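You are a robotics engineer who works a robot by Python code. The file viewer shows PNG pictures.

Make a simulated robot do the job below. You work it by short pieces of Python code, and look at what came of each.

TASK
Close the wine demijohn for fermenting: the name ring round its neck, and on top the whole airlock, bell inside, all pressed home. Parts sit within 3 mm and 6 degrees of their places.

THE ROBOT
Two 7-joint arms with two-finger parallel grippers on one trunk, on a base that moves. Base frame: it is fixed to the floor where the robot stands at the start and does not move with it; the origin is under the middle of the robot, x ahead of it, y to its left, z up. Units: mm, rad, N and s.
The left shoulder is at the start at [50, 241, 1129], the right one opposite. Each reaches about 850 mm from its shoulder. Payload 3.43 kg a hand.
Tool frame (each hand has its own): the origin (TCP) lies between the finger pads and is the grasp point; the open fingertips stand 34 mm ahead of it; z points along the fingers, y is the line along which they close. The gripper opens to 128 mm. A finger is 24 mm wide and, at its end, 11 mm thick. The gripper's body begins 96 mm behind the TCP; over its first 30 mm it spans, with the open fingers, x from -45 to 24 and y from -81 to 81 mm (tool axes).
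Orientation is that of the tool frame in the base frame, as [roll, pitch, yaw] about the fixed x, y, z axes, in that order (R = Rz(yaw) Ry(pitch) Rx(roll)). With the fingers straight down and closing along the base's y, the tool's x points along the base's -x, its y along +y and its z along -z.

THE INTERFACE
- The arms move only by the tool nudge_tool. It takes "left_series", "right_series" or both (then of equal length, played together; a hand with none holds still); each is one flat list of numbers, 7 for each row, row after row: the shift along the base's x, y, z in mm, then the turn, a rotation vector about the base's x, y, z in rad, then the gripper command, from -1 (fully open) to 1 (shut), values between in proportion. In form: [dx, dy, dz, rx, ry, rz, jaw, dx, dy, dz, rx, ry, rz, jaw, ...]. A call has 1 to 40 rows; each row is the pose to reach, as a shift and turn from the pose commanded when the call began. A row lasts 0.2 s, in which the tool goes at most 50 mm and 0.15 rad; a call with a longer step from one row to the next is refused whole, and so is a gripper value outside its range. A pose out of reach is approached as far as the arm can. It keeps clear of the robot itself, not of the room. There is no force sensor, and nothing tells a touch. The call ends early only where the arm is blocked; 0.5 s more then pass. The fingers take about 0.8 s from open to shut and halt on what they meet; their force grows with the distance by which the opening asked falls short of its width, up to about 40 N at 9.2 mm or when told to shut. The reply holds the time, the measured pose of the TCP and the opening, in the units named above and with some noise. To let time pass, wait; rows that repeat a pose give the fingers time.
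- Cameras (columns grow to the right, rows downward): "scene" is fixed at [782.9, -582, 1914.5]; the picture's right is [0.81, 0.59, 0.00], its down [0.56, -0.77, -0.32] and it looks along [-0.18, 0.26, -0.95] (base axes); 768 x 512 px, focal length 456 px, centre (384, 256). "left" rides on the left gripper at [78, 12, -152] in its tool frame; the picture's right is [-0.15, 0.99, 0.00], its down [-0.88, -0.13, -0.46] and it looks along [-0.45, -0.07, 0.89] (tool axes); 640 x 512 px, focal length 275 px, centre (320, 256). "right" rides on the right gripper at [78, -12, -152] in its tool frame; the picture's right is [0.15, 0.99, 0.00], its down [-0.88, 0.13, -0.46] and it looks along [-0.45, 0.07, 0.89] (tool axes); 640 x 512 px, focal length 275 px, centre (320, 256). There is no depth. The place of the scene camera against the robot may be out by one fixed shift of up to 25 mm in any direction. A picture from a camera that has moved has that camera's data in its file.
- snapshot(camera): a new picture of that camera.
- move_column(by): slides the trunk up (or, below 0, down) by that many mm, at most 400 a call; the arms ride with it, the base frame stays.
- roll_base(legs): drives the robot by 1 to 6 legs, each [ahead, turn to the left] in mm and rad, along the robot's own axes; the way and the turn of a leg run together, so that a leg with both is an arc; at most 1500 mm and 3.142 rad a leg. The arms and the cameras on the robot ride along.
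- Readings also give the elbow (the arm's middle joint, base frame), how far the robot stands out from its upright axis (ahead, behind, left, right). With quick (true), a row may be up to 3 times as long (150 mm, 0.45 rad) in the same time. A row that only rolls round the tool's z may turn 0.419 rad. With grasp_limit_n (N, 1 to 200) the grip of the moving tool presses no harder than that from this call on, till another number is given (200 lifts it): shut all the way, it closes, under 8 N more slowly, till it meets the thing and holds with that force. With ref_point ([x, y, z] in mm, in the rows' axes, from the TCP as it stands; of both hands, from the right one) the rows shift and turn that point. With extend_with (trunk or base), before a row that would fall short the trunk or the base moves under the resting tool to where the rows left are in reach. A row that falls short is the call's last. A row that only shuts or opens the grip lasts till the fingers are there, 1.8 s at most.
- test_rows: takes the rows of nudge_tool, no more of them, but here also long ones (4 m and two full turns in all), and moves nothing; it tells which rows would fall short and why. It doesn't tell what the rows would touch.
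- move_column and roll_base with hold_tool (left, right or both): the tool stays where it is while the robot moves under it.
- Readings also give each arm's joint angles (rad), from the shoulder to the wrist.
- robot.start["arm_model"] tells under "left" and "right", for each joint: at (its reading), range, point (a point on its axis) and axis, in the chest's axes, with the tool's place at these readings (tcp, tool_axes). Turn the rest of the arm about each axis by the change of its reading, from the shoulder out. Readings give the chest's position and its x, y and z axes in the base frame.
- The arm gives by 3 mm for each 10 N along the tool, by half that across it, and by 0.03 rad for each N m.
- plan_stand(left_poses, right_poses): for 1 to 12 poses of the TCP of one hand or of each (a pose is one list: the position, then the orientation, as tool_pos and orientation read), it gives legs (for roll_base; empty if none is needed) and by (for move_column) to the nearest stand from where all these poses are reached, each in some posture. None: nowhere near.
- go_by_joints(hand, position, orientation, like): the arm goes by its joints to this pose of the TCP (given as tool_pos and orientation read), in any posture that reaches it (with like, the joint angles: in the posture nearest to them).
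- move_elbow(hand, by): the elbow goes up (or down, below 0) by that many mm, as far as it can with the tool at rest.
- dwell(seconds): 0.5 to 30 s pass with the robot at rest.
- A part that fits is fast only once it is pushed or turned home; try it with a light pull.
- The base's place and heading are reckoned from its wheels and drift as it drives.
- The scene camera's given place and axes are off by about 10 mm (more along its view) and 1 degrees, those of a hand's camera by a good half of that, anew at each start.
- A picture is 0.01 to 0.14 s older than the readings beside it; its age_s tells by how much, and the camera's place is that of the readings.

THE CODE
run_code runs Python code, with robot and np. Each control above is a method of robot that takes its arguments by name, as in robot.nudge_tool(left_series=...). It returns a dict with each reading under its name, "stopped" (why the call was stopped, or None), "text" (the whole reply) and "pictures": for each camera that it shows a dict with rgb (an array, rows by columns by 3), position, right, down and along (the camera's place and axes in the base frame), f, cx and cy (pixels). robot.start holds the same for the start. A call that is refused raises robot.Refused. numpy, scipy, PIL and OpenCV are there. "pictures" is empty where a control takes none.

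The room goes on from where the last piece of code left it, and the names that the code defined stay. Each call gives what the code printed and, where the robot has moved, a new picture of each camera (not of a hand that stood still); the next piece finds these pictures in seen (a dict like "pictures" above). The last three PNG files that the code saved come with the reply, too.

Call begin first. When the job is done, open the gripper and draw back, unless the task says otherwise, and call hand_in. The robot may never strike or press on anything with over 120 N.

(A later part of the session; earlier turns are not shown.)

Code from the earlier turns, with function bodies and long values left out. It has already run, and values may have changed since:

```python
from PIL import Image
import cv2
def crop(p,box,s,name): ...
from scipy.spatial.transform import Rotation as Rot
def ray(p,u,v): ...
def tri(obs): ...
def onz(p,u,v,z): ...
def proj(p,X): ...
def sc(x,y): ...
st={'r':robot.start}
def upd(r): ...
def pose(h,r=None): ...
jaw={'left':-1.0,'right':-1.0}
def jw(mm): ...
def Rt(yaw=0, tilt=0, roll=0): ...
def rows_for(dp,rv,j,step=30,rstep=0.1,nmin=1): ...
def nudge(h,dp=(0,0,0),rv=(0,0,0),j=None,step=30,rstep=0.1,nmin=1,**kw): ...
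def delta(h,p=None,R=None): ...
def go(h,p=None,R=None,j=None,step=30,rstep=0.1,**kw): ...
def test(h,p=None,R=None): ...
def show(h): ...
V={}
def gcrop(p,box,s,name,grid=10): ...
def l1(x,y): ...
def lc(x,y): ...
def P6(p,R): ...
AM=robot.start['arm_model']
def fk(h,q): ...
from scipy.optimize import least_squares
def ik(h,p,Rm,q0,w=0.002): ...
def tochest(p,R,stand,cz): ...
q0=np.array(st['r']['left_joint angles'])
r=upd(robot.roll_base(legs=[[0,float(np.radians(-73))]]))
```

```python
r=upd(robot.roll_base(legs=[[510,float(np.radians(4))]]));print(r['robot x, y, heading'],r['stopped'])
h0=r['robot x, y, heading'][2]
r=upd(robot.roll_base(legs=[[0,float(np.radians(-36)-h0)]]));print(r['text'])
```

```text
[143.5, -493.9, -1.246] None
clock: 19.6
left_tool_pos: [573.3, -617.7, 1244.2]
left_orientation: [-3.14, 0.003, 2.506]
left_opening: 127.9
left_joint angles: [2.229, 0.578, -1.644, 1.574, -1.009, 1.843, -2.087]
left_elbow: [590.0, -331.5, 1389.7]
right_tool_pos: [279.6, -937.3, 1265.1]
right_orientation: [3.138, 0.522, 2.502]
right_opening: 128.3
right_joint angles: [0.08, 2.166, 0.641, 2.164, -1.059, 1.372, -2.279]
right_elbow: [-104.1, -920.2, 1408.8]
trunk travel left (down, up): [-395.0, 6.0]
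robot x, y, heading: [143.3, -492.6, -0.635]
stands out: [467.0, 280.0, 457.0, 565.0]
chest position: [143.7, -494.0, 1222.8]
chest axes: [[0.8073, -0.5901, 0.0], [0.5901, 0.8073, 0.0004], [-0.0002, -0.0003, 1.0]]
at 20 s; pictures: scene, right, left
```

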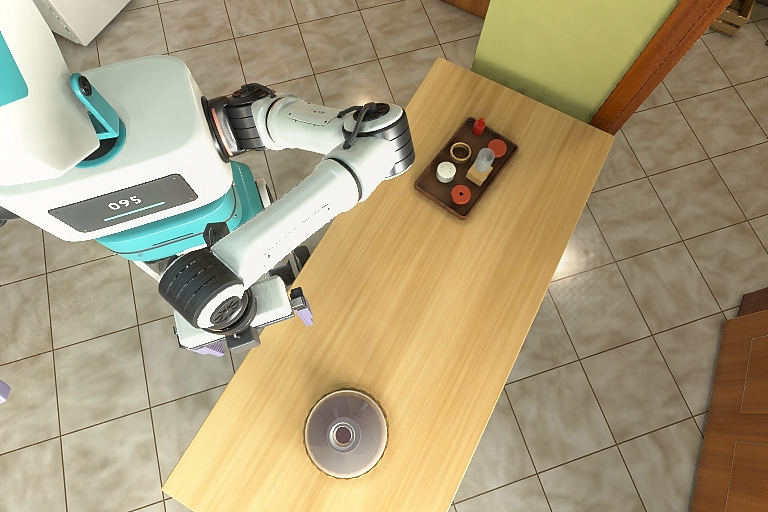

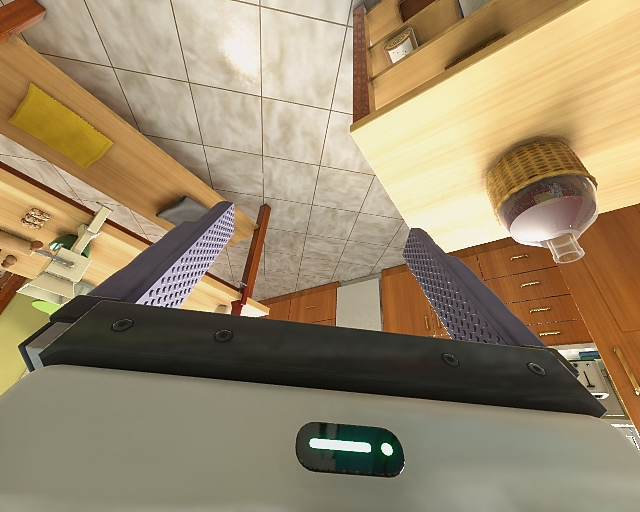

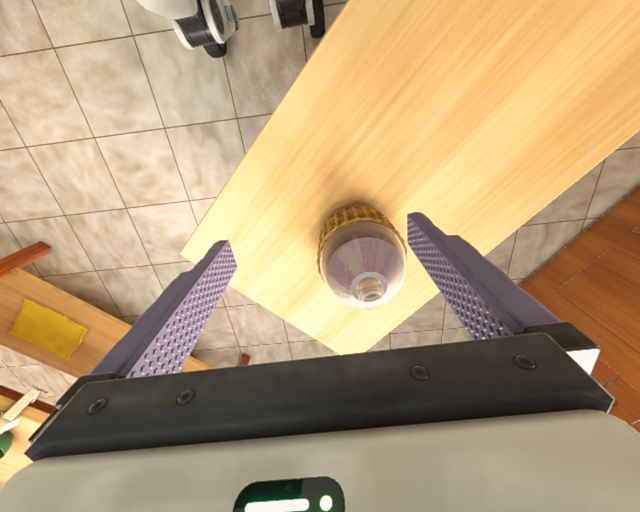

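```python
V['L2']=seen['left'];V['R2']=seen['right']
gcrop(V['L2'],(310,190,420,320),7,'a.png')
gcrop(V['R2'],(520,200,620,280),8,'b.png')
print(tri([(V['L2'],370,293),(V['R2'],570,254)]))
print(test('left',[757,-657,1200],Rt(-35,0)))
print(test('left',[757,-657,1100],Rt(-35,0)))
print(test('left',[600,60,1000],Rt(45,0)))
print(test('right',[690,-780,1130],Rt(55,55)))
```

```text
(array([ 745.93, -680.13, 1041.82]), array([0.28, 0.28]))
every row is in reach
every row is in reach
left hand would fall short: row 7, 8, 9, 10, 11, 12, 13, 14, 15, 16, 17 (row 7: joint 1, 6 at its end (1 is at the shoulder); short by 13.0 mm and 0.017 rad; another posture of the arm reaches the last pose; with extend_with the robot looks for a place from which the rows are in reach)
right hand would fall short: row 8, 9, 10, 11, 12 (row 8: joint 1, 7 at its end (1 is at the shoulder); short by 29.0 mm and 0.105 rad; another posture of the arm reaches the last pose; with extend_with the robot looks for a place from which the rows are in reach)
at 20 s; pictures: scene, a.png, b.png
```

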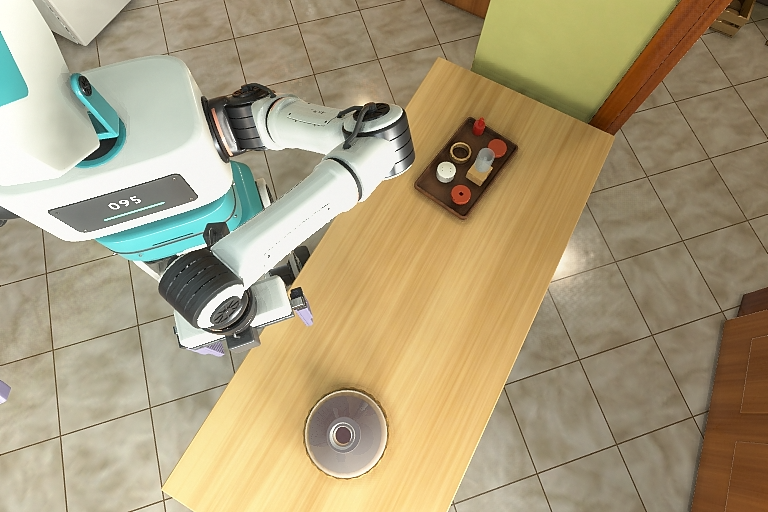

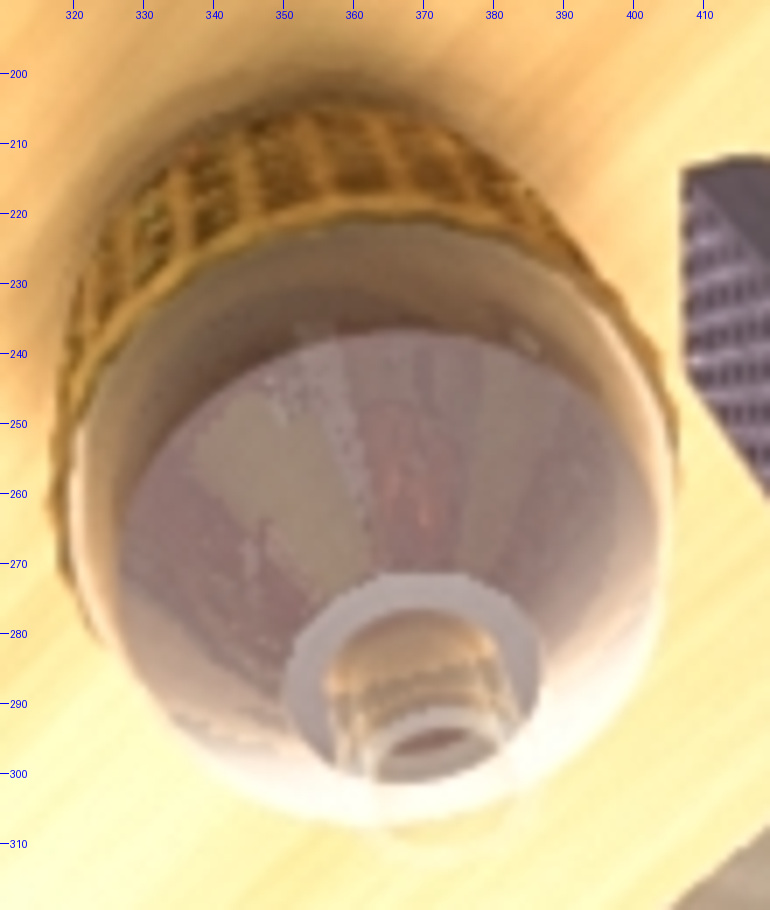

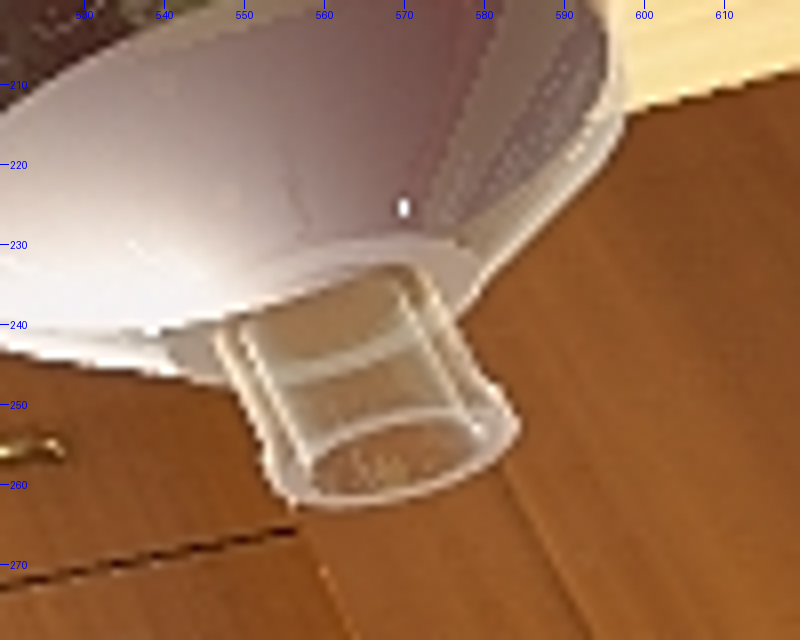

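```python
print(tri([(V['L2'],372.5,302),(V['R2'],569,256)]))
from scipy.spatial.transform import Slerp
def path_rows(h,wps,step=35,rstep=0.12,j=None):
    p0,R0=pose(h);pp,Rp=p0,R0;out=[]
    j=jaw[h] if j is None else j
    for p,R in wps:
        p=np.array(p,float);rv=(R*Rp.inv()).as_rotvec()
        n=int(max(1,np.ceil(np.linalg.norm(p-pp)/step),np.ceil(np.linalg.norm(rv)/rstep)))
        for i in range(1,n+1):
            out+=list(pp+(p-pp)*i/n-p0)+list((Rot.from_rotvec(rv*i/n)*Rp*R0.inv()).as_rotvec())+[j]
        pp,Rp=p,R
    return [float(x) for x in out]
def tpath(h,wps,**k):
    rows=path_rows(h,wps,**k);return len(rows)//7,robot.test_rows(**{h+'_series':rows})['text']
def path(h,wps,**k):
    r=upd(robot.nudge_tool(**{h+'_series':path_rows(h,wps,**k)}));show(h);return r
def snap(cam,name=None,settle=True):
    if settle: upd(robot.dwell(seconds=0.5))
    p=robot.snapshot(camera=cam)['pictures'][cam]
    p['reading']=st['r']
    if name: V[name]=p
    return p
W=[([720,-560,1180],Rt(-25,0)),([800,-330,1120],Rt(0,0)),([740,-120,1060],Rt(25,0)),([610,30,1010],Rt(35,0))]
print(tpath('left',W))
```

```text
(array([ 756.04, -683.55, 1044.2 ]), array([5., 5.]))
(26, 'every row is in reach')
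at 20 s; pictures: scene
```

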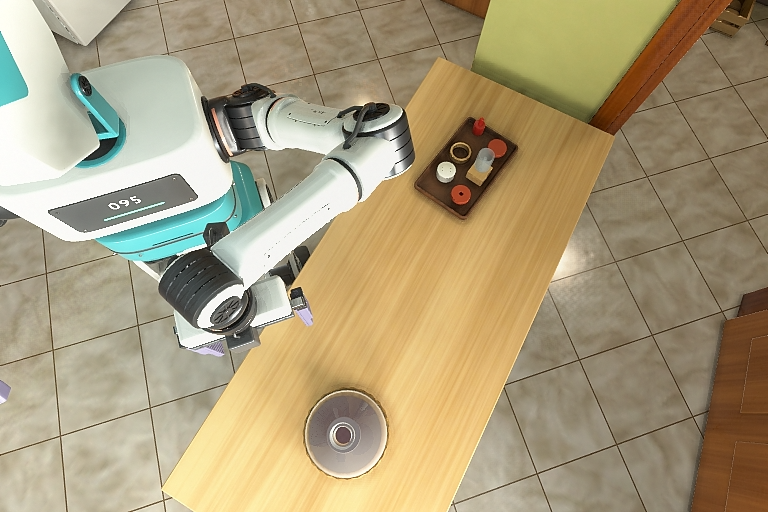

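```python
r=path('left',W);print(r['text'])
snap('left','T0')
```

```text
left [607.4, 32.2, 1010.1] [-3.139, -0.003, -2.53] open 127.9 q [1.618, 2.309, -1.522, 1.581, -1.599, 1.655, -2.628] elb [313.1, -16.2, 1222.8] t 25.2
clock: 25.2
left_tool_pos: [607.4, 32.2, 1010.1]
left_orientation: [-3.139, -0.003, -2.53]
left_opening: 127.9
left_joint angles: [1.618, 2.309, -1.522, 1.581, -1.599, 1.655, -2.628]
left_elbow: [313.1, -16.2, 1222.8]
right_tool_pos: [280.9, -938.1, 1264.0]
right_orientation: [3.137, 0.521, 2.503]
right_opening: 128.3
right_joint angles: [0.08, 2.159, 0.632, 2.18, -1.072, 1.363, -2.271]
right_elbow: [-104.2, -919.9, 1412.4]
left joints allow a turn about the tool's z of: [0.349, -5.585]
trunk travel left (down, up): [-395.0, 6.0]
robot x, y, heading: [143.3, -492.6, -0.633]
stands out: [401.0, 280.0, 746.0, 566.0]
chest position: [144.3, -491.8, 1229.8]
chest axes: [[0.8076, -0.5898, -0.0002], [0.5898, 0.8076, 0.0], [0.0001, -0.0001, 1.0]]
at 26 s; pictures: scene, left
```

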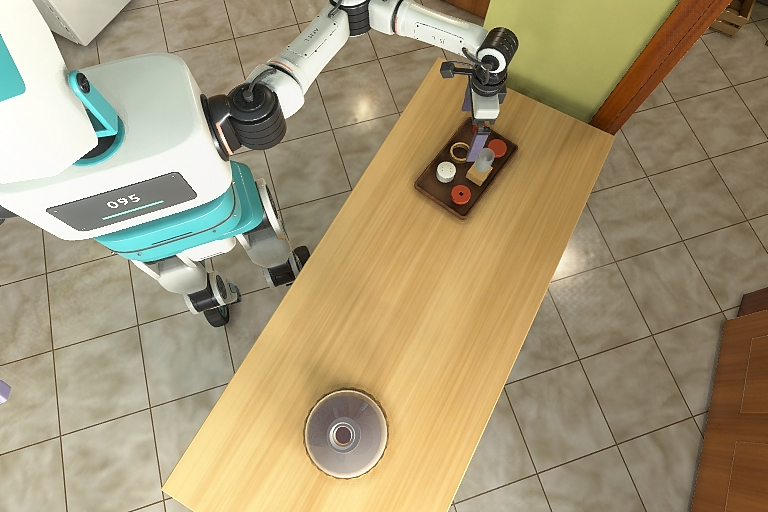

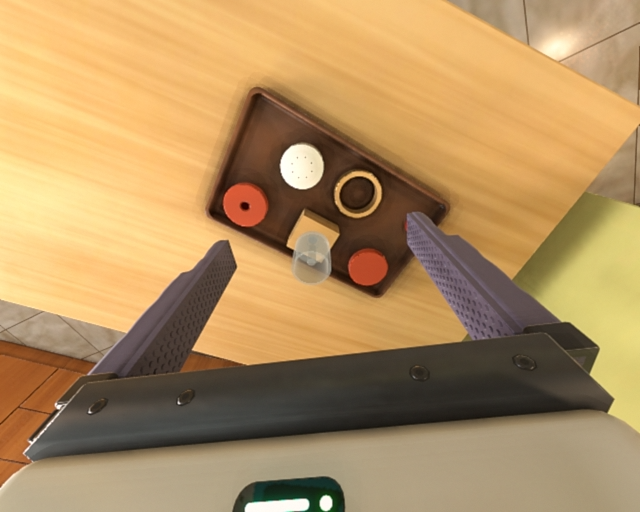

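```python
def safe_path(h,wps,**k):
    n,t=tpath(h,wps,**k)
    if 'every row' not in t: print('NOT OK',n,t);return None
    return path(h,wps,**k)
RX=lambda a:Rot.from_euler('x',a,degrees=True)
views=[('T1',[615,50,1000],Rt(80,0)),('T2',[620,60,1000],Rt(130,0)),('T3',[620,50,1000],Rt(185,0)),('T4',[620,50,1010],Rt(110,-15)),('T5',[620,20,1000],Rt(80,0)*RX(22)),('T6',[620,20,1000],Rt(80,0)*RX(-22)),('T7',[590,-30,980],Rt(55,25))]
for nm,p,R in views:
    if safe_path('left',[(p,R)]) is not None: snap('left',nm)
def sheet(names,name,cols=3,s=1.0):
    ims=[V[n]['rgb'] for n in names if n in V]
    while len(ims)%cols: ims.append(np.zeros_like(ims[0]))
    im=np.vstack([np.hstack(ims[i:i+cols]) for i in range(0,len(ims),cols)])
    Image.fromarray(cv2.resize(im,None,fx=s,fy=s,interpolation=cv2.INTER_AREA)).save(name)
sheet(['T%d'%i for i in range(1,8)],'a.png',3,0.8)
```

```text
left [617.7, 47.7, 998.9] [-3.138, 0.0, -1.745] open 127.9 q [1.642, 2.276, -1.564, 1.496, -1.621, 1.627, -1.895] elb [325.6, -16.7, 1219.6] t 27.4
left [620.5, 61.1, 1000.7] [3.135, -0.001, -0.869] open 127.9 q [1.625, 2.25, -1.545, 1.422, -1.609, 1.639, -1.068] elb [333.6, -16.0, 1218.8] t 29.9
left [620.3, 49.9, 999.2] [-3.141, 0.0, 0.09] open 127.9 q [1.646, 2.264, -1.545, 1.48, -1.628, 1.651, -0.066] elb [329.5, -14.8, 1210.5] t 32.6
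left [619.7, 50.3, 1012.0] [-3.14, -0.264, -1.225] open 127.9 q [1.73, 2.267, -1.513, 1.286, -1.456, 1.71, -1.552] elb [330.5, -16.1, 1198.1] t 35.9
left [620.6, 19.6, 999.9] [-2.76, -0.001, -1.741] open 127.9 q [1.859, 2.55, -1.562, 1.775, -1.651, 1.424, -1.902] elb [248.0, -36.6, 1156.5] t 38.0
left [619.3, 19.6, 999.4] [2.756, -0.001, -1.745] open 127.9 q [1.328, 2.002, -1.51, 1.33, -1.518, 1.815, -1.794] elb [412.5, -29.8, 1256.0] t 40.3
left [590.2, -29.5, 981.4] [-3.138, 0.441, -2.183] open 127.9 q [1.407, 2.517, -1.67, 2.253, -2.044, 1.25, -1.695] elb [250.8, -26.0, 1262.3] t 42.6
at 43 s; pictures: scene, left, a.png
```

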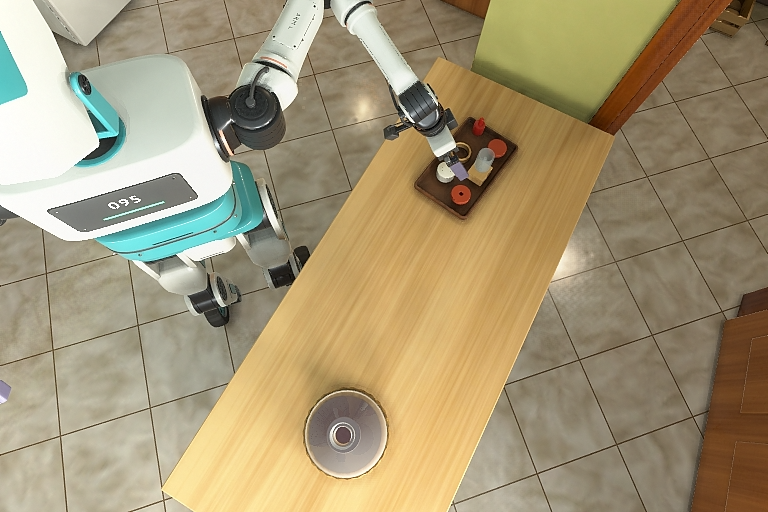

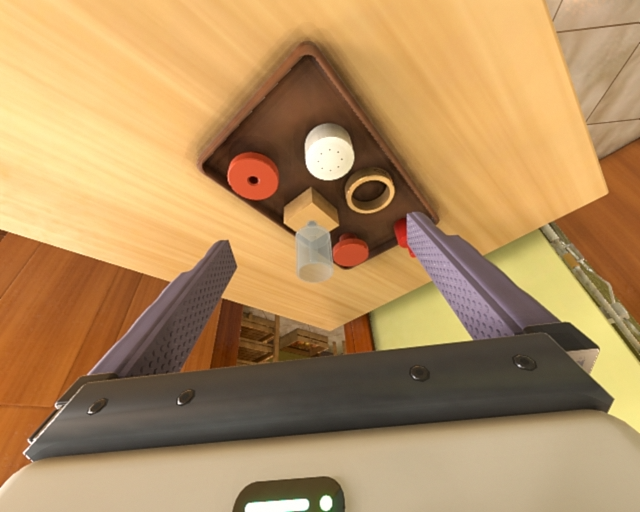

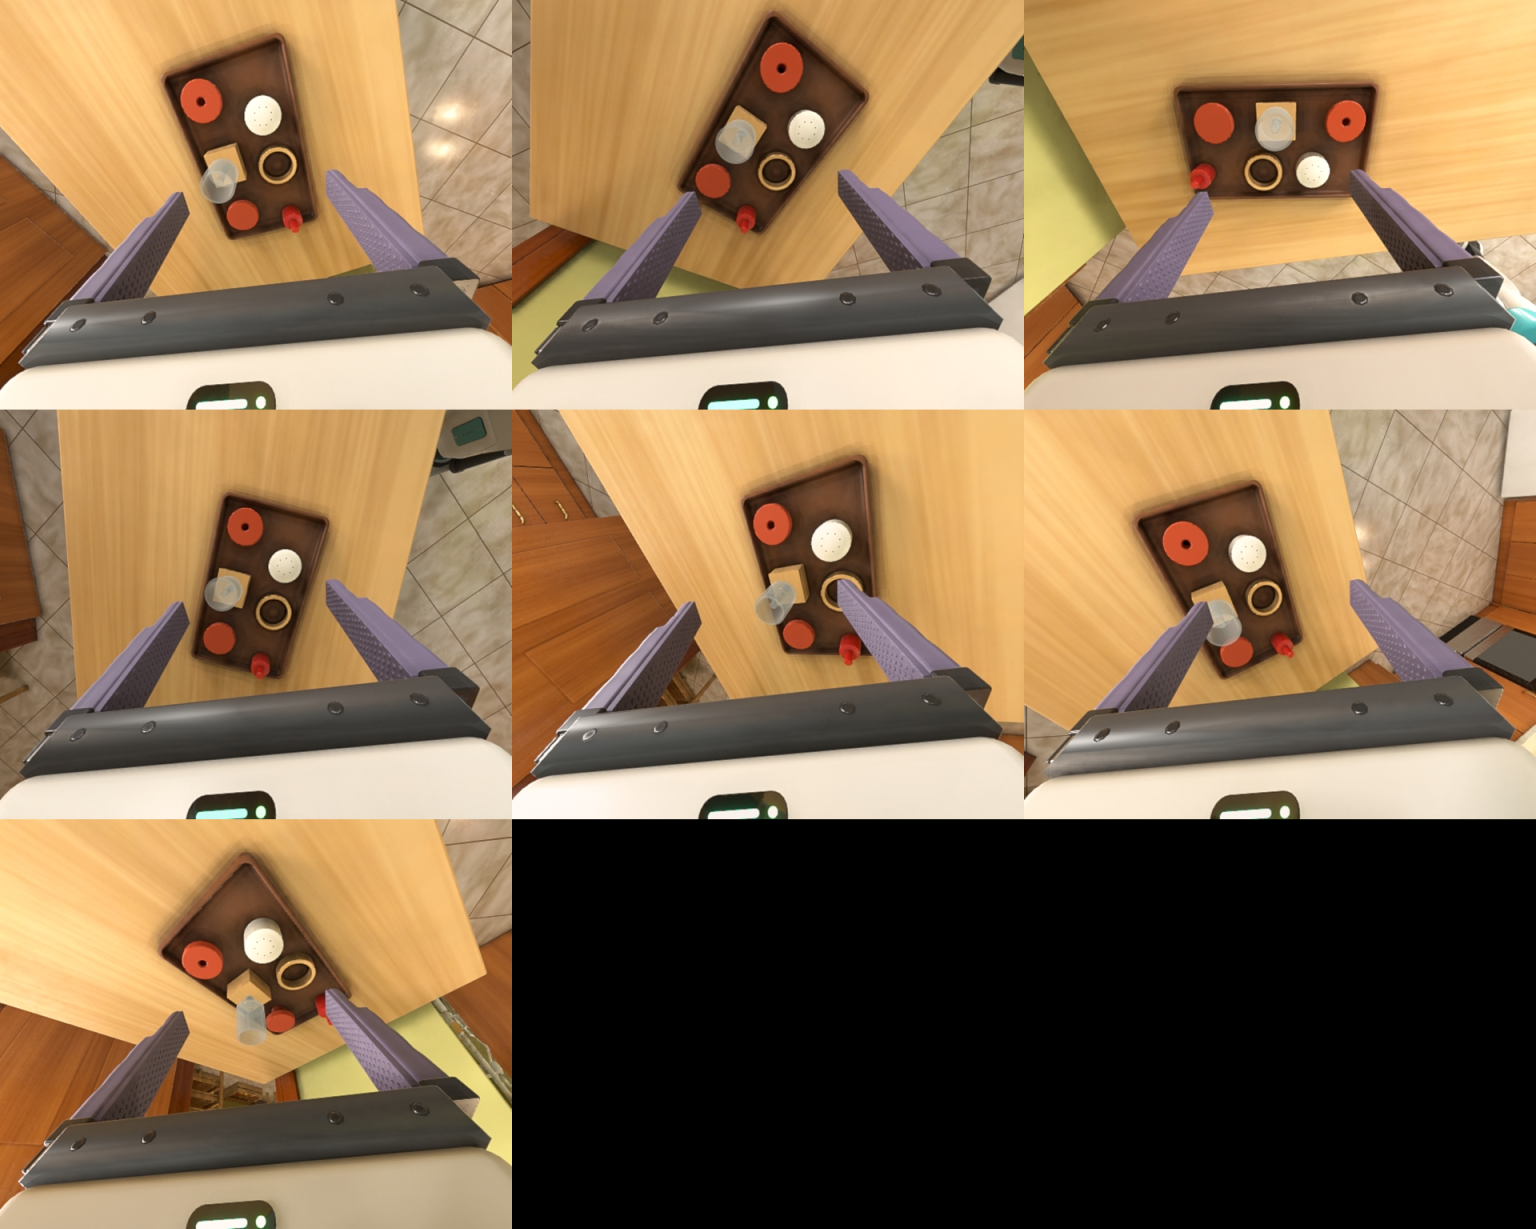

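```python
from scipy.ndimage import map_coordinates,gaussian_filter
CAL={'left':np.zeros(6),'right':np.zeros(6)}
def corr(p,c,extra=None):
    M=np.array([p['right'],p['down'],p['along']],float).T
    U,_,Vt=np.linalg.svd(M);M=U@Vt
    pos=np.array(p['position'],float)+M@c[:3]
    M=M@Rot.from_rotvec(c[3:6]/1000).as_matrix()
    if extra is not None:
        pos=pos+extra[:3]; M=Rot.from_rotvec(extra[3:]/1000).as_matrix()@M
    q=dict(p);q.update(position=pos,right=M[:,0],down=M[:,1],along=M[:,2]);return q
def circ(c,r,th,n=None):
    if n is None: e1,e2=np.array([1.,0,0]),np.array([0,1.,0])
    else:
        n=np.array(n,float)/np.linalg.norm(n);e1=np.cross([0,1,0],n);e1/=np.linalg.norm(e1);e2=np.cross(n,e1)
    return np.asarray(c,float)+r*(np.cos(th)[:,None]*e1+np.sin(th)[:,None]*e2)
def edges(p,c,r,k=2.5,N=48,minstr=6,n=None,th=None,sign=0):
    th=np.linspace(0,2*np.pi,N,endpoint=False) if th is None else th
    uv=proj(p,circ(c,r,th,n));t=proj(p,circ(c,r,th+.01,n))-uv;t/=np.linalg.norm(t,axis=1)[:,None]
    nn=np.c_[t[:,1],-t[:,0]];cc=proj(p,c);nn*=np.sign(((uv-cc)*nn).sum(1))[:,None]
    s=np.arange(-k-1,k+1.01,.125);im=p['rgb'].astype(float);out=[]
    for i in range(len(th)):
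        pr=0
        for o in (-.7,0,.7):
            q=uv[i]+o*t[i]+s[:,None]*nn[i]
            pr=pr+np.stack([map_coordinates(im[...,ch],[q[:,1],q[:,0]],order=1,mode='nearest') for ch in range(3)],1)/3
        g=gaussian_filter(pr,(4,0),order=(1,0),mode='nearest')*8
        m=np.linalg.norm(g,axis=1)
        if sign: m=m*(np.sign(g.sum(1))==sign)
        m2=m[8:-8];a=np.argmax(m2)
        if 0<a<len(m2)-1 and m2[a]>minstr: out.append((th[i],*(uv[i]+s[8+a]*nn[i]),*nn[i],m2[a]))
    return np.array(out).reshape(-1,6)
def cres(p,c,r,E,n=None):
    return ((proj(p,circ(c,r,E[:,0],n))-E[:,1:3])*E[:,3:5]).sum(1)
def over(p,box,s,name,circles=(),pts=(),lines=(),grid=10,flip=False,gain=None):
    from PIL import ImageDraw
    src=p['rgb']
    box=tuple(int(b) for b in box)
    im=Image.fromarray(src).crop(box)
    if gain is not None:
        a=np.array(im).astype(float);lo,hi=np.percentile(a,[1,99.5]);im=Image.fromarray(np.clip((a-lo)/(hi-lo)*255,0,255).astype(np.uint8))
    im=im.resize((im.width*s,im.height*s),Image.BICUBIC);d=ImageDraw.Draw(im)
    T=lambda uv:(np.asarray(uv)-box[:2]+.5)*s
    for cdef in circles:
        uv=T(proj(p,circ(cdef[0],cdef[1],np.linspace(0,2*np.pi,60),cdef[2] if len(cdef)>2 else None)))
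        for q in uv: d.ellipse([q[0]-1,q[1]-1,q[0]+1,q[1]+1],fill=(0,255,0))
    for q in pts:
        q=T(q if len(q)==2 else proj(p,q));d.line([q[0]-4,q[1],q[0]+4,q[1]],fill=(0,255,255));d.line([q[0],q[1]-4,q[0],q[1]+4],fill=(0,255,255))
    for a,b in lines:
        a=T(proj(p,a));b=T(proj(p,b));d.line([*a,*b],fill=(0,255,255))
    if grid:
        for x in range((box[0]//grid+1)*grid,box[2],grid):
            X=(x-box[0]+0.5)*s;d.line([(X,0),(X,8)],fill=(0,0,255));d.text((X-8,9),str(x),fill=(0,0,255))
        for y in range((box[1]//grid+1)*grid,box[3],grid):
            Y=(y-box[1]+0.5)*s;d.line([(0,Y),(8,Y)],fill=(0,0,255));d.text((10,Y-5),str(y),fill=(0,0,255))
    if flip: im=im.rotate(flip,expand=True)
    if name: im.save(name)
    return im
# manual picks (sheet coordinates /0.8)
pk={'T1':dict(bung=(201,101),cap=(263,115),ring=(277,164),solid=(242,215)),
'T2':dict(bung=(782,68),cap=(807,129),ring=(777,172),solid=(713,181)),
'T3':dict(bung=(1346,121),cap=(1313,172),ring=(1263,173),solid=(1214,123)),
'T4':dict(bung=(245,526),cap=(285,565),ring=(273,612),solid=(219,638)),
'T5':dict(bung=(771,524),cap=(831,542),solid=(798,635)),
'T6':dict(bung=(1186,544),cap=(1248,553),ring=(1265,597)),
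'T7':dict(bung=(202,963),cap=(264,945),ring=(296,974),solid=(281,1022))}
OB={n:{k:((u%512)/.8-.5,(v%409.6)/.8-.5) for k,(u,v) in d.items()} for n,d in pk.items()}
OB['T0']=dict(bung=(245,205),cap=(302,166),ring=(358,194),solid=(368,267))
ks=['bung','cap','ring','solid']
X0=np.array([tri([(V[n],*OB[n][k]) for n in OB if k in OB[n]])[0] for k in ks]);print(X0)
def f(x):
    out=[]
    for n in OB:
        q=corr(V[n],x[:6])
        for k in OB[n]: out+=list(proj(q,x[6+3*ks.index(k):9+3*ks.index(k)])-OB[n][k])
    return np.r_[out,x[:3]/6*.5,x[3:6]/10*.5]
s=least_squares(f,np.r_[np.zeros(6),X0.ravel()]);print(s.x[:6],s.x[6:].reshape(-1,3),s.fun.std())
CAL['left']=s.x[:6];X0=s.x[6:].reshape(-1,3)
q=corr(V['T3'],CAL['left'])
over(q,(180,90,460,260),4,'a.png',[(X0[0],24),(X0[1],23),(X0[2],27),(X0[2],21),(X0[3],24)])
q=corr(V['T7'],CAL['left'])
over(q,(210,110,430,290),5,'b.png',[(X0[0],24),(X0[1],23),(X0[2],27),(X0[2],21),(X0[3],24)])
```

```text
[[661.9  -38.17 842.45]
 [592.2    3.63 833.27]
 [592.5   79.   824.99]
 [669.34 136.56 842.37]]
[  1.26  -4.48  -2.    -6.56   3.78 -13.42] [[662.42 -39.65 838.07]
 [591.04   1.76 828.63]
 [590.35  78.34 820.59]
 [668.1  138.18 836.78]] 0.5090484882534253
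at 43 s; pictures: a.png, b.png
```

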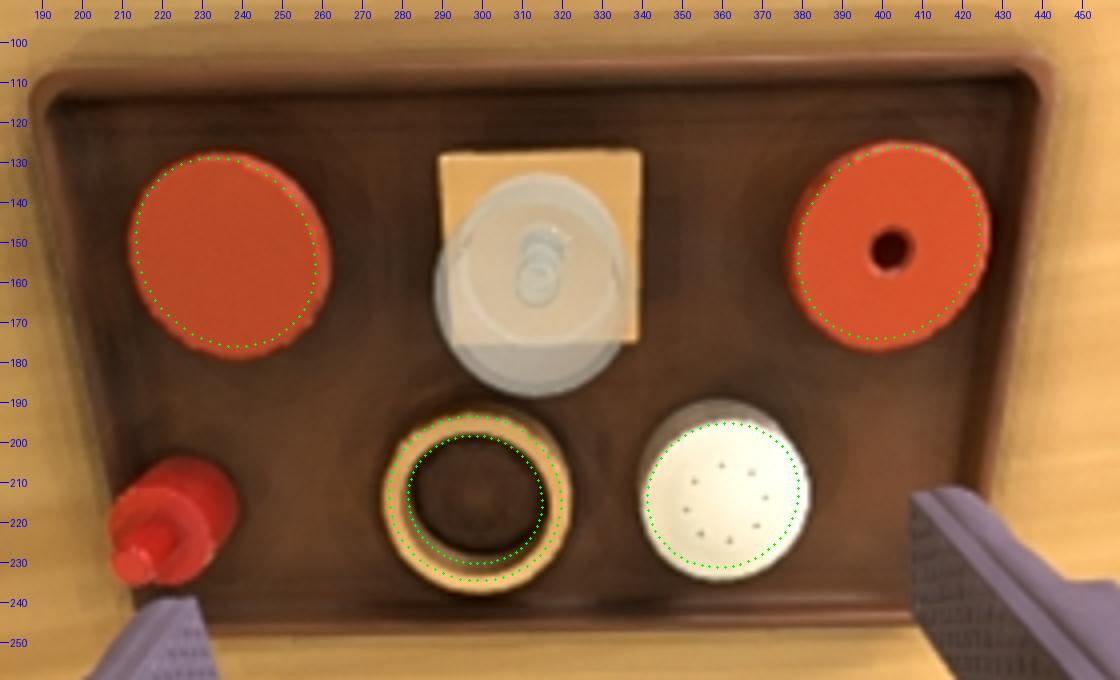

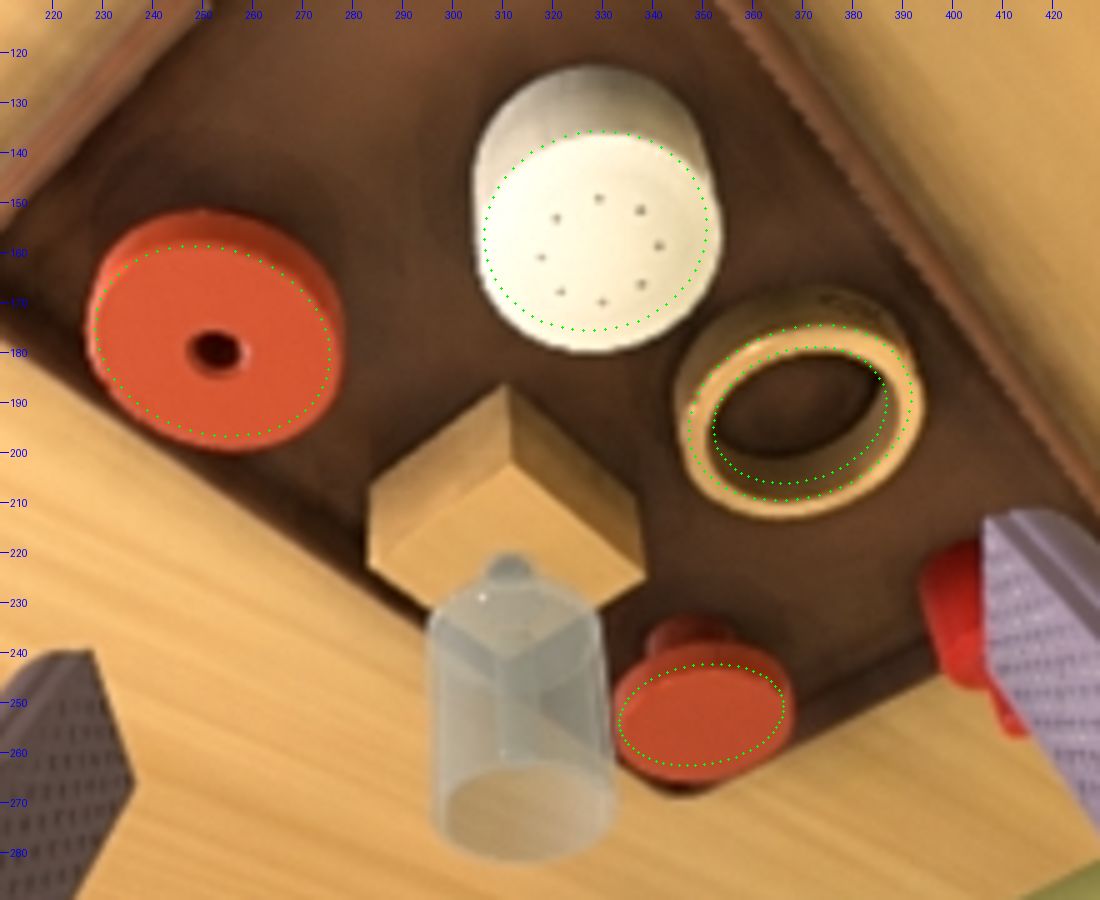

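```python
TN=['T%d'%i for i in range(8)]
C={'bung':np.r_[X0[0],26],'cap':np.r_[X0[1],25.3],'ringo':np.r_[X0[2],29.5],'ringi':np.r_[X0[2],23],'solid':np.r_[X0[3],26]}
EX={n:np.zeros(6) for n in TN}
def farth(q,c,half=80,N=28,near=False):
    d=np.array(c[:2])-q['position'][:2];a=np.arctan2(d[1],d[0])+(np.pi if near else 0)
    return a+np.radians(np.linspace(-half,half,N))
def dots(q,c):
    g=q['rgb'].astype(float).mean(2);dg=gaussian_filter(g,2.0)-gaussian_filter(g,.7)
    from scipy.ndimage import maximum_filter
    m=(dg==maximum_filter(dg,5))&(dg>4)
    out=[]
    for v,u in zip(*np.nonzero(m)):
        X=onz(q,u,v,c[2])
        if 9<np.linalg.norm(X[:2]-c[:2])<16:
            w=np.clip(dg[v-2:v+3,u-2:u+3],0,None)**2;yy,xx=np.mgrid[-2:3,-2:3]
            out.append((u+(w*xx).sum()/w.sum(),v+(w*yy).sum()/w.sum(),np.arctan2(*(X[:2]-c[:2])[::-1])))
    return np.array(out)
for n in TN:
    d=dots(corr(V[n],CAL['left']),C['cap']);print(n,len(d),np.sort(np.degrees(d[:,2])%45))
```

```text
T0 8 [ 2.99  4.42  7.09  9.65 11.43 13.49 43.66 44.15]
T1 8 [ 2.72  2.96  6.59  6.59  9.32 13.74 13.93 43.72]
T2 8 [ 4.01 11.21 13.82 17.13 18.14 40.24 41.69 43.87]
T3 8 [ 3.14  3.58  9.54 14.11 16.4  17.15 41.74 41.87]
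T4 8 [ 2.16  5.51  6.45  9.54 10.59 11.14 14.89 44.75]
T5 8 [ 1.58  7.77  8.1  12.09 15.16 16.18 42.83 43.78]
T6 8 [ 4.73  5.06 15.71 17.69 19.91 37.35 40.4  42.57]
T7 8 [ 0.73  2.33  9.54 16.56 20.02 24.04 32.92 35.97]
at 43 s; pictures: none, as the robot has not moved
```

```python
DOT={n:dots(corr(V[n],CAL['left']),C['cap']) for n in TN}
hidden={('T5','ringo'),('T5','ringi'),('T6','solid'),('T7','solid')}
keys=list(C)
def gather(k=2.0):
    G={}
    for n in TN:
        q=corr(V[n],CAL['left'],EX[n])
        for kk in keys:
            if (n,kk) in hidden: continue
            c=C[kk]
            if kk=='ringo': E=edges(q,c[:3],c[3],k,sign=-1)
            elif kk=='ringi': E=edges(q,c[:3],c[3],k,sign=1)
            else: E=edges(q,c[:3],c[3],k,th=farth(q,c,85),sign=-1)
            G[n,kk]=E
    return G
dotp=np.array([12.5,np.radians(7)])
for it in range(3):
    G=gather(2.2 if it==0 else 1.5)
    def unpack(x):
        return x[:6],{k:x[6+4*i:10+4*i] for i,k in enumerate(keys)},x[26:28],{n:x[28+6*i:34+6*i] for i,n in enumerate(TN)}
    cc=C['cap'].copy()
    IDX={}
    for n in TN:
        q=corr(V[n],CAL['left'],EX[n]);XY=np.array([onz(q,u,v,cc[2])[:2] for u,v,_ in DOT[n]]);XY-=XY.mean(0)
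        IDX[n]=np.round((np.arctan2(XY[:,1],XY[:,0])-dotp[1])/(np.pi/4))
    def f(x):
        c,Cs,dp,ex=unpack(x);out=[]
        for n in TN:
            q=corr(V[n],c,ex[n])
            for kk in keys:
                if (n,kk) in G: out.append(cres(q,Cs[kk][:3],Cs[kk][3],G[n,kk])/.4)
            out.append(((proj(q,circ(Cs['cap'][:3],dp[0],dp[1]+IDX[n]*np.pi/4))-DOT[n][:,:2])/.15).ravel())
            out.append(ex[n][:3]/.25);out.append(ex[n][3:]/1.0)
        out.append((Cs['ringo'][:3]-Cs['ringi'][:3])/.1)
        return np.concatenate(out+[c[:3]/6,c[3:]/10])
    x0=np.r_[CAL['left'],np.concatenate([C[k] for k in keys]),dotp,np.concatenate([EX[n] for n in TN])]
    s=least_squares(f,x0,loss='soft_l1',max_nfev=25)
    CAL['left'],C,dotp,EX=unpack(s.x)
    print(CAL['left'],np.sqrt(np.mean(s.fun**2)))
print(C,dotp);print(np.array([EX[n] for n in TN]))
cov=np.linalg.inv(s.jac.T@s.jac);print(np.sqrt(np.diag(cov))[:26])
q=corr(V['T7'],CAL['left'],EX['T7'])
over(q,(210,110,430,290),5,'b.png',[(c[:3],c[3]) for c in C.values()])
q=corr(V['T1'],CAL['left'],EX['T1'])
over(q,(200,80,410,300),5,'a.png',[(c[:3],c[3]) for c in C.values()])
```

```text
[ 1.12 -2.85 -0.87  2.15  2.05 -2.86] 0.9267221931140288
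[ 1.21 -2.92 -0.77  2.27  1.12 -0.37] 0.49492402326392987
[ 1.12 -2.96 -0.77  2.14  1.39 -0.41] 0.4975134879598064
{'bung': array([661.08, -40.25, 839.15,  25.81]), 'cap': array([590.67,   2.28, 832.62,  24.83]), 'ringo': array([591.05,  78.25, 823.32,  29.05]), 'ringi': array([591.06,  78.62, 823.83,  23.2 ]), 'solid': array([668.9 , 137.01, 839.41,  25.8 ])} [11.99  0.1 ]
[[ 0.07  0.09  0.18  0.64 -0.87 -0.17]
 [ 0.19 -0.02 -0.05 -0.24 -0.97  0.06]
 [-0.02 -0.21  0.03 -2.2   0.13 -0.01]
 [-0.02  0.15  0.45  0.97  0.56 -0.16]
 [-0.13  0.    0.18  0.18  0.89  0.19]
 [-0.11 -0.25 -0.27 -1.31  1.43  0.02]
 [-0.12  0.34 -0.63 -0.23  0.26  0.17]
 [ 0.18 -0.06 -0.09 -0.08 -0.49 -0.97]]
[0.63 0.61 1.89 1.55 2.25 3.19 0.59 0.71 1.03 0.21 0.33 0.41 1.   0.19 0.32 0.41 1.09 0.22 0.32 0.42 1.08 0.18 0.67 0.8  1.05 0.22]
at 43 s; pictures: b.png, a.png
```

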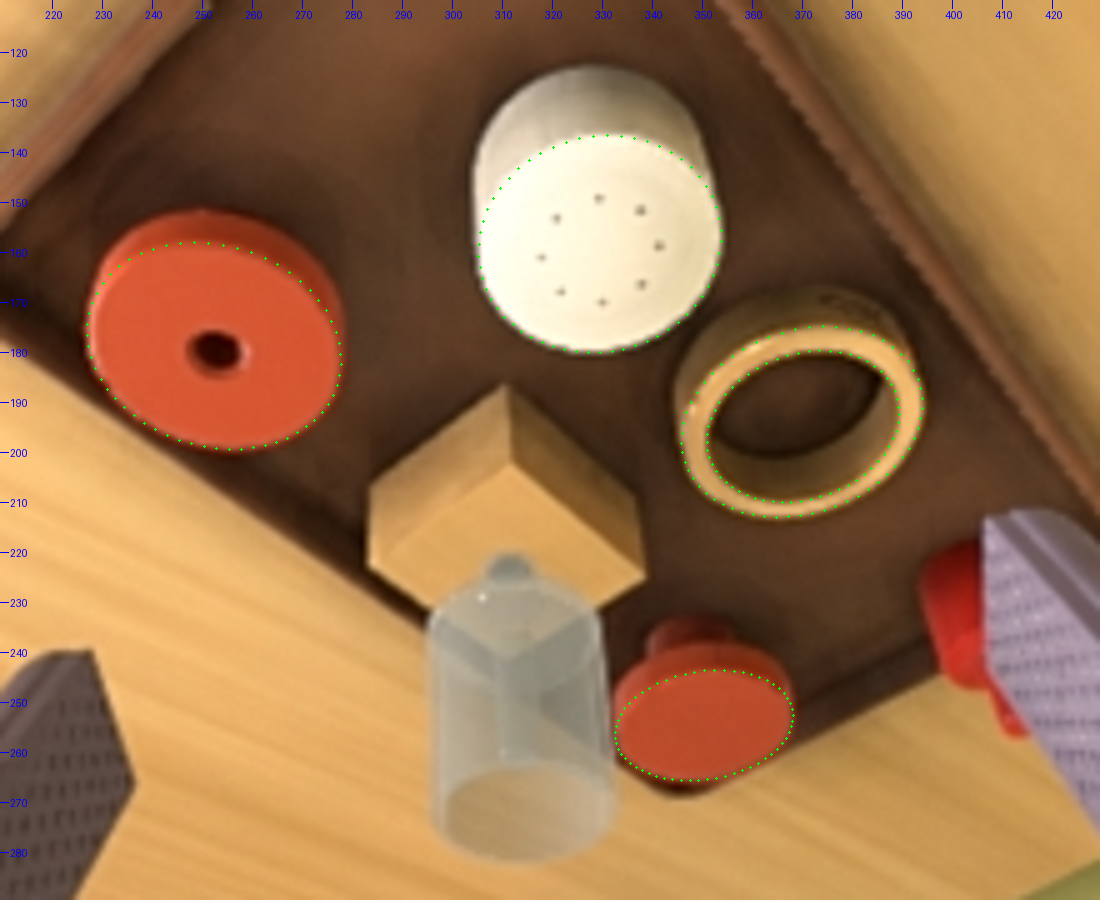

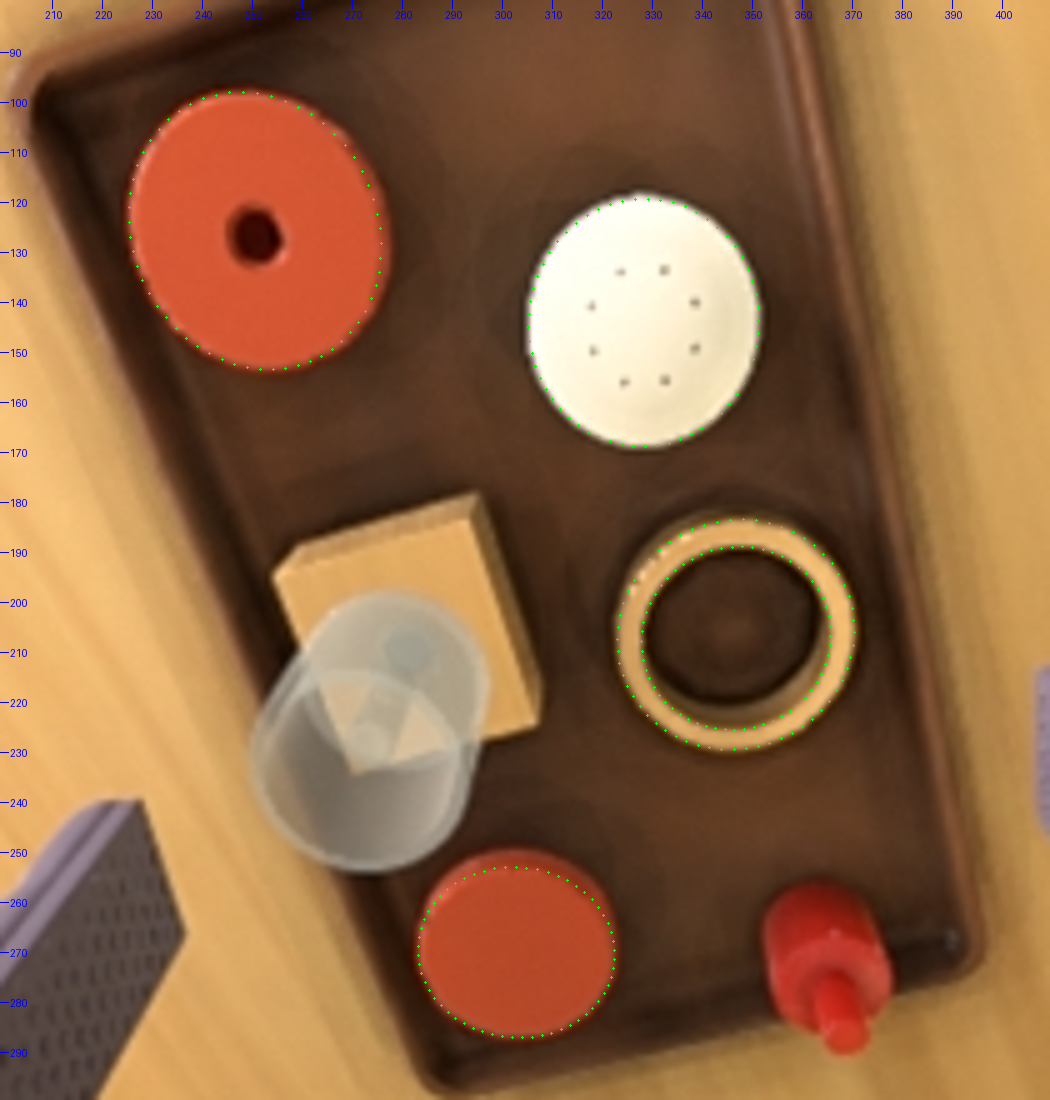

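```python
def cv(n): 
    p=V[n] if isinstance(n,str) else n
    h=p.get('hand') or ('right' if isinstance(n,str) and n[0]=='R' else 'left')
    return corr(p,CAL[h],EX.get(n) if isinstance(n,str) else None)
q=cv('T7');p0,R0=pose('left',V['T7']['reading'])
tips=[p0+R0.apply([x,y,34]) for x in (-12,12) for y in (-64,64,-75,75)]
over(q,(190,200,460,300),4,'c.png',pts=tips)
def z7(x,y):return (cv('T7'),210+x/5-.5,110+y/5-.5)
def z1(x,y):return (cv('T1'),200+x/5-.5,80+y/5-.5)
def z3(x,y):return (cv('T3'),180+x/4-.5,90+y/4-.5)
print('block top corner',tri([z7(510,463),z1(469,518),z3(637,342)]))
print('block bottom corner',tri([z7(505,383),z1(478,491)]))
print('block top c2',tri([z7(367,566),z1(273,576),z3(640,151)]))
print('block top c3',tri([z7(646,577),z1(538,723)]))
print('body top',tri([z7(528,811),z1(357,770),z3(530,300)]))
print('knob top',tri([z1(846,1033),z3(131,566)]))
print('bell top',tri([z1(832,985),z3(158,535)]))
```

```text
block top corner (array([640.69,  27.7 , 835.6 ]), array([0.36, 0.12, 0.24]))
block bottom corner (array([640.94,  27.47, 806.04]), array([0.02, 0.02]))
block top c2 (array([688.77,  25.72, 835.83]), array([0.25, 0.36, 0.14]))
block top c3 (array([642.27,  78.82, 836.75]), array([0.06, 0.06]))
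body top (array([665.11,  53.26, 909.71]), array([0.28, 1.16, 0.89]))
knob top (array([592.41, 173.2 , 861.47]), array([0.54, 0.54]))
bell top (array([592.63, 173.66, 837.26]), array([0.34, 0.34]))
at 43 s; pictures: c.png
```

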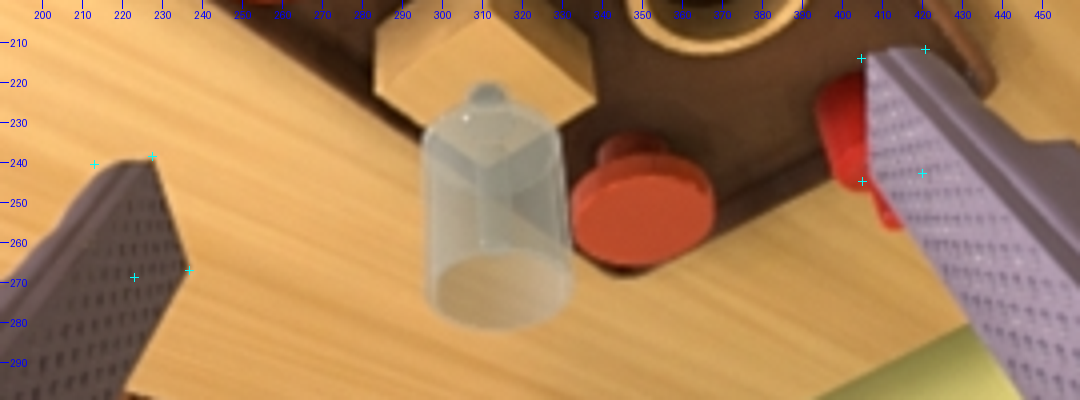

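```python
def chest():
    r=st['r'];return np.array(r['chest position']),np.array(r['chest axes'])
def toch(p,R):
    c,A=chest();return A.T@(np.array(p,float)-c),A.T@R.as_matrix()
def tob(p):
    c,A=chest();return np.asarray(p)@A.T+c
# check the convention
pp,RR,_,_=fk('right',st['r']['right_joint angles']);print(tob(pp),st['r']['right_tool_pos'])
MOUNT={'left':np.array([78,12,-152.]),'right':np.array([78,-12,-152.])}
NECK=np.array([752,-685,1045.])
rng=np.random.default_rng(0)
def iks(h,p,R,n=12):
    lo,hi=np.array(AM[h]['range']).T;pc,Rc=toch(p,R);out=[]
    for i in range(n):
        q0=np.array(st['r'][h+'_joint angles']) if i==0 else rng.uniform(lo+.3,hi-.3)
        q,e,er=ik(h,pc,Rc,q0)
        if e<1 and er<.01: out.append((q,tob(fk(h,q)[2][3]),np.minimum(q-lo,hi-q).min()))
    return out
for nm,R in [('cam right',Rt(55,85,-90)),('cam left',Rt(35,85,90)),('cam below',Rt(45,75,0))]:
    cam=NECK+[-220*np.cos(np.radians(45)),-220*np.sin(np.radians(45)),30]
    p=cam-R.apply(MOUNT['right']);print(nm,p,R.as_matrix()[:,0])
    for q,el,m in iks('right',p,R,8): print('   ',q,el,round(m,2))
```

```text
[ 609.42 -497.36 1263.96] [280.9, -938.0, 1264.1]
cam right [ 618.79 -672.64 1049.8 ] [ 0.82 -0.57 -0.  ]
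    [ 1.08  2.31 -2.1   2.23  0.78  0.85 -1.29] [ 324.57 -957.13 1308.26] 0.26
    [ 0.08 -0.05  1.6   2.23 -1.5   1.96  0.62] [ 347.66 -646.14  915.88] 0.05
    [-0.48  0.02  1.29  2.23 -1.24  1.39  0.51] [ 230.72 -759.03  947.75] 0.28
    [-0.01 -0.05  1.54  2.23 -1.46  1.86  0.61] [ 324.78 -662.87  914.95] 0.15
    [-0.66  0.09  1.19  2.23 -1.13  1.21  0.43] [ 204.9  -801.41  978.15] 0.28
cam left [ 766.07 -817.01 1073.71] [-0.57  0.82 -0.  ]
    [-0.15  0.37  1.43  1.82 -1.57  1.38 -2.53] [ 371.2  -785.77  946.21] 0.48
    [ 1.24  2.25 -1.95  1.82 -2.27 -0.72 -0.99] [ 334.92 -963.91 1277.01] 0.31
    [ 0.2   2.13 -1.57  1.82 -1.64 -1.29 -1.26] [ 463.56 -896.57 1368.7 ] 0.44
    [-0.35  0.4   1.35  1.82  1.73 -1.18  0.6 ] [ 333.9  -825.03  963.98] 0.69
    [ 1.27  2.26 -1.95  1.82  0.85  0.7   2.17] [ 331.97 -964.64 1272.97] 0.31
    [ 1.67  2.38 -2.01  1.82  0.24  0.54  2.63] [ 290.64 -964.86 1195.54] 0.19
    [-0.13  0.37  1.43  1.82 -1.58  1.4  -2.53] [ 375.51 -781.64  945.09] 0.48
    [2.92 1.   1.75 1.82 1.68 1.53 1.89] [ 515.76 -854.55 1372.87] 0.05
cam below [ 706.04 -713.99 1111.  ] [-0.18 -0.18 -0.97]
    [ 0.58  2.41 -1.53  2.2  -1.99 -0.78 -2.71] [ 360.72 -906.88 1407.79] 0.15
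    [2.81 0.63 1.8  2.2  1.59 1.49 0.28] [ 509.   -768.28 1450.87] 0.16
    [ 2.55  0.57  1.83  2.2  -1.45 -1.72 -2.85] [ 550.2  -721.77 1430.75] 0.15
    [-0.55  0.45  1.31  2.2   1.7  -1.19 -0.63] [ 303.93 -861.93  992.55] 0.32
    [ 1.41  2.45 -1.73  2.2  -0.03  0.4   1.44] [ 270.45 -961.43 1259.78] 0.11
    [ 0.41  2.42 -1.49  2.2   1.25  0.9   0.37] [ 386.06 -886.23 1427.23] 0.15
at 43 s; pictures: none, as the robot has not moved
```

```python
def toch(p,R):
    c,A=chest();return A@(np.array(p,float)-c),A@R.as_matrix()
def tob(p):
    c,A=chest();return np.asarray(p)@A+c
pp,RR,_,_=fk('right',st['r']['right_joint angles']);print(tob(pp),st['r']['right_tool_pos'],st['r']['right_joint angles'])
for nm,R in [('cam right',Rt(55,85,-90)),('cam left',Rt(35,85,90)),('cam below',Rt(45,75,0))]:
    cam=NECK+[-220*np.cos(np.radians(45)),-220*np.sin(np.radians(45)),30]
    p=cam-R.apply(MOUNT['right']);print(nm,p,R.as_matrix()[:,0])
    for q,el,m in iks('right',p,R,10): print('   ',q,el,round(m,2))
```

```text
[ 280.5  -937.9  1263.96] [280.9, -938.0, 1264.1] [0.08, 2.162, 0.637, 2.169, -1.065, 1.368, -2.276]
cam right [ 618.79 -672.64 1049.8 ] [ 0.82 -0.57 -0.  ]
    [ 0.65  0.08 -0.58  1.4   1.68 -1.07 -2.7 ] [ 195.37 -844.76  988.04] 0.3
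    [ 1.57  0.31 -2.09  1.4  -2.44 -0.65  2.38] [ 237.15 -957.74 1215.3 ] 0.42
    [ 0.58 -0.05 -0.41  1.4  -1.63  1.22  0.45] [ 203.98 -807.59  976.89] 0.35
cam left [ 766.07 -817.01 1073.71] [-0.57  0.82 -0.  ]
    [ 1.34  0.07 -1.54  0.58 -0.05  0.73  2.95] [ 283.83 -897.35 1153.91] 0.05
    [ 1.12 -0.03 -0.69  0.58  2.03 -0.87  0.1 ] [ 285.22 -866.71 1104.75] 0.37
    [ 1.06 -0.15 -0.25  0.58  1.57 -0.99  0.14] [ 294.47 -839.56 1093.61] 0.26
    [ 1.2   0.04 -1.04  0.58  2.44 -0.78  0.01] [ 281.75 -884.12 1121.9 ] 0.42
    [ 1.05 -0.21 -0.04  0.58  1.36 -1.06  0.13] [ 300.39 -825.87 1093.04] 0.19
    [ 1.11 -0.05 -0.62  0.58  1.96 -0.88  0.11] [ 286.3  -862.89 1102.27] 0.35
    [ 1.48  0.04 -2.05  0.58 -2.54 -0.77 -0.4 ] [ 293.27 -894.59 1187.33] 0.32
cam below [ 706.04 -713.99 1111.  ] [-0.18 -0.18 -0.97]
    [ 1.85  0.11 -2.29  1.17 -2.31 -0.6  -2.04] [ 274.45 -908.45 1299.51] 0.27
    [ 1.71  0.2  -2.01  1.17 -2.81 -0.5  -1.75] [ 262.88 -931.88 1260.  ] 0.05
    [ 1.26  0.22 -1.22  1.17  2.12 -0.67 -0.97] [ 250.82 -929.55 1139.74] 0.62
    [ 1.32  0.23 -1.31  1.17  2.24 -0.62 -1.02] [ 250.65 -934.8  1153.62] 0.62
    [ 1.39  0.25 -1.44  1.17 -0.71  0.57  2.02] [ 251.18 -939.85 1173.38] 0.65
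    [ 1.76  0.17 -2.1   1.17 -2.65 -0.52 -1.85] [ 266.07 -926.06 1272.82] 0.22
    [ 1.19  0.19 -1.09  1.17 -1.18  0.74  2.22] [ 251.91 -919.92 1121.06] 0.59
at 43 s; pictures: none, as the robot has not moved
```

```python
RV=Rt(55,85,-90)
nudge('right',j=1.0)
pst=np.array([470,-860,1170.])
sol=iks('right',pst,RV,25)
for q,el,m in sol: print(q,el,round(m,2))
```

```text
[ 0.99  0.91 -0.86  1.63 -0.57  1.08  0.32] [   44.29 -1011.04  1126.44] 0.88
[ 1.95  0.93 -2.22  1.63 -2.81 -1.01  2.79] [   52.05 -1020.95  1287.19] 0.05
[ 1.82  0.98 -2.02  1.63  0.19  0.98 -0.25] [   44.59 -1025.01  1263.12] 0.54
[ 0.72 -0.    0.31  1.63  1.54 -1.96 -2.38] [ 214.02 -849.9  1004.24] 0.05
[ 0.92  0.87 -0.74  1.63 -0.66  1.12  0.38] [   49.75 -1004.43  1108.9 ] 0.88
[ 0.67  0.21  0.1   1.63  1.74 -1.73 -2.4 ] [ 166.39 -891.19 1000.98] 0.27
[-0.94  2.42  0.47  1.63  0.72  1.15 -0.62] [  87.7  -996.61 1352.06] 0.15
[ 0.72  0.63 -0.33  1.63 -0.99  1.33  0.59] [  85.09 -967.11 1047.05] 0.68
[ 0.85  0.81 -0.62  1.63 -0.75  1.17  0.45] [  56.95 -996.29 1091.19] 0.84
[ 0.67  0.38 -0.06  1.63  1.9  -1.56 -2.44] [ 130.63 -923.55 1011.68] 0.44
[ 2.13  0.81 -2.52  1.63 -2.57 -1.08  2.61] [   71.79 -1008.05  1328.91] 0.05
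[ 1.27  1.   -1.27  1.63 -0.29  1.    0.12] [   36.11 -1023.51  1177.56] 0.88
[ 0.8   0.76 -0.53  1.63 -0.83  1.21  0.49] [  64.26 -988.41 1076.81] 0.79
[ 0.93  0.88 -0.76  1.63 -0.64  1.11  0.37] [   48.46 -1005.95  1112.64] 0.88
at 44 s; pictures: scene, right
```

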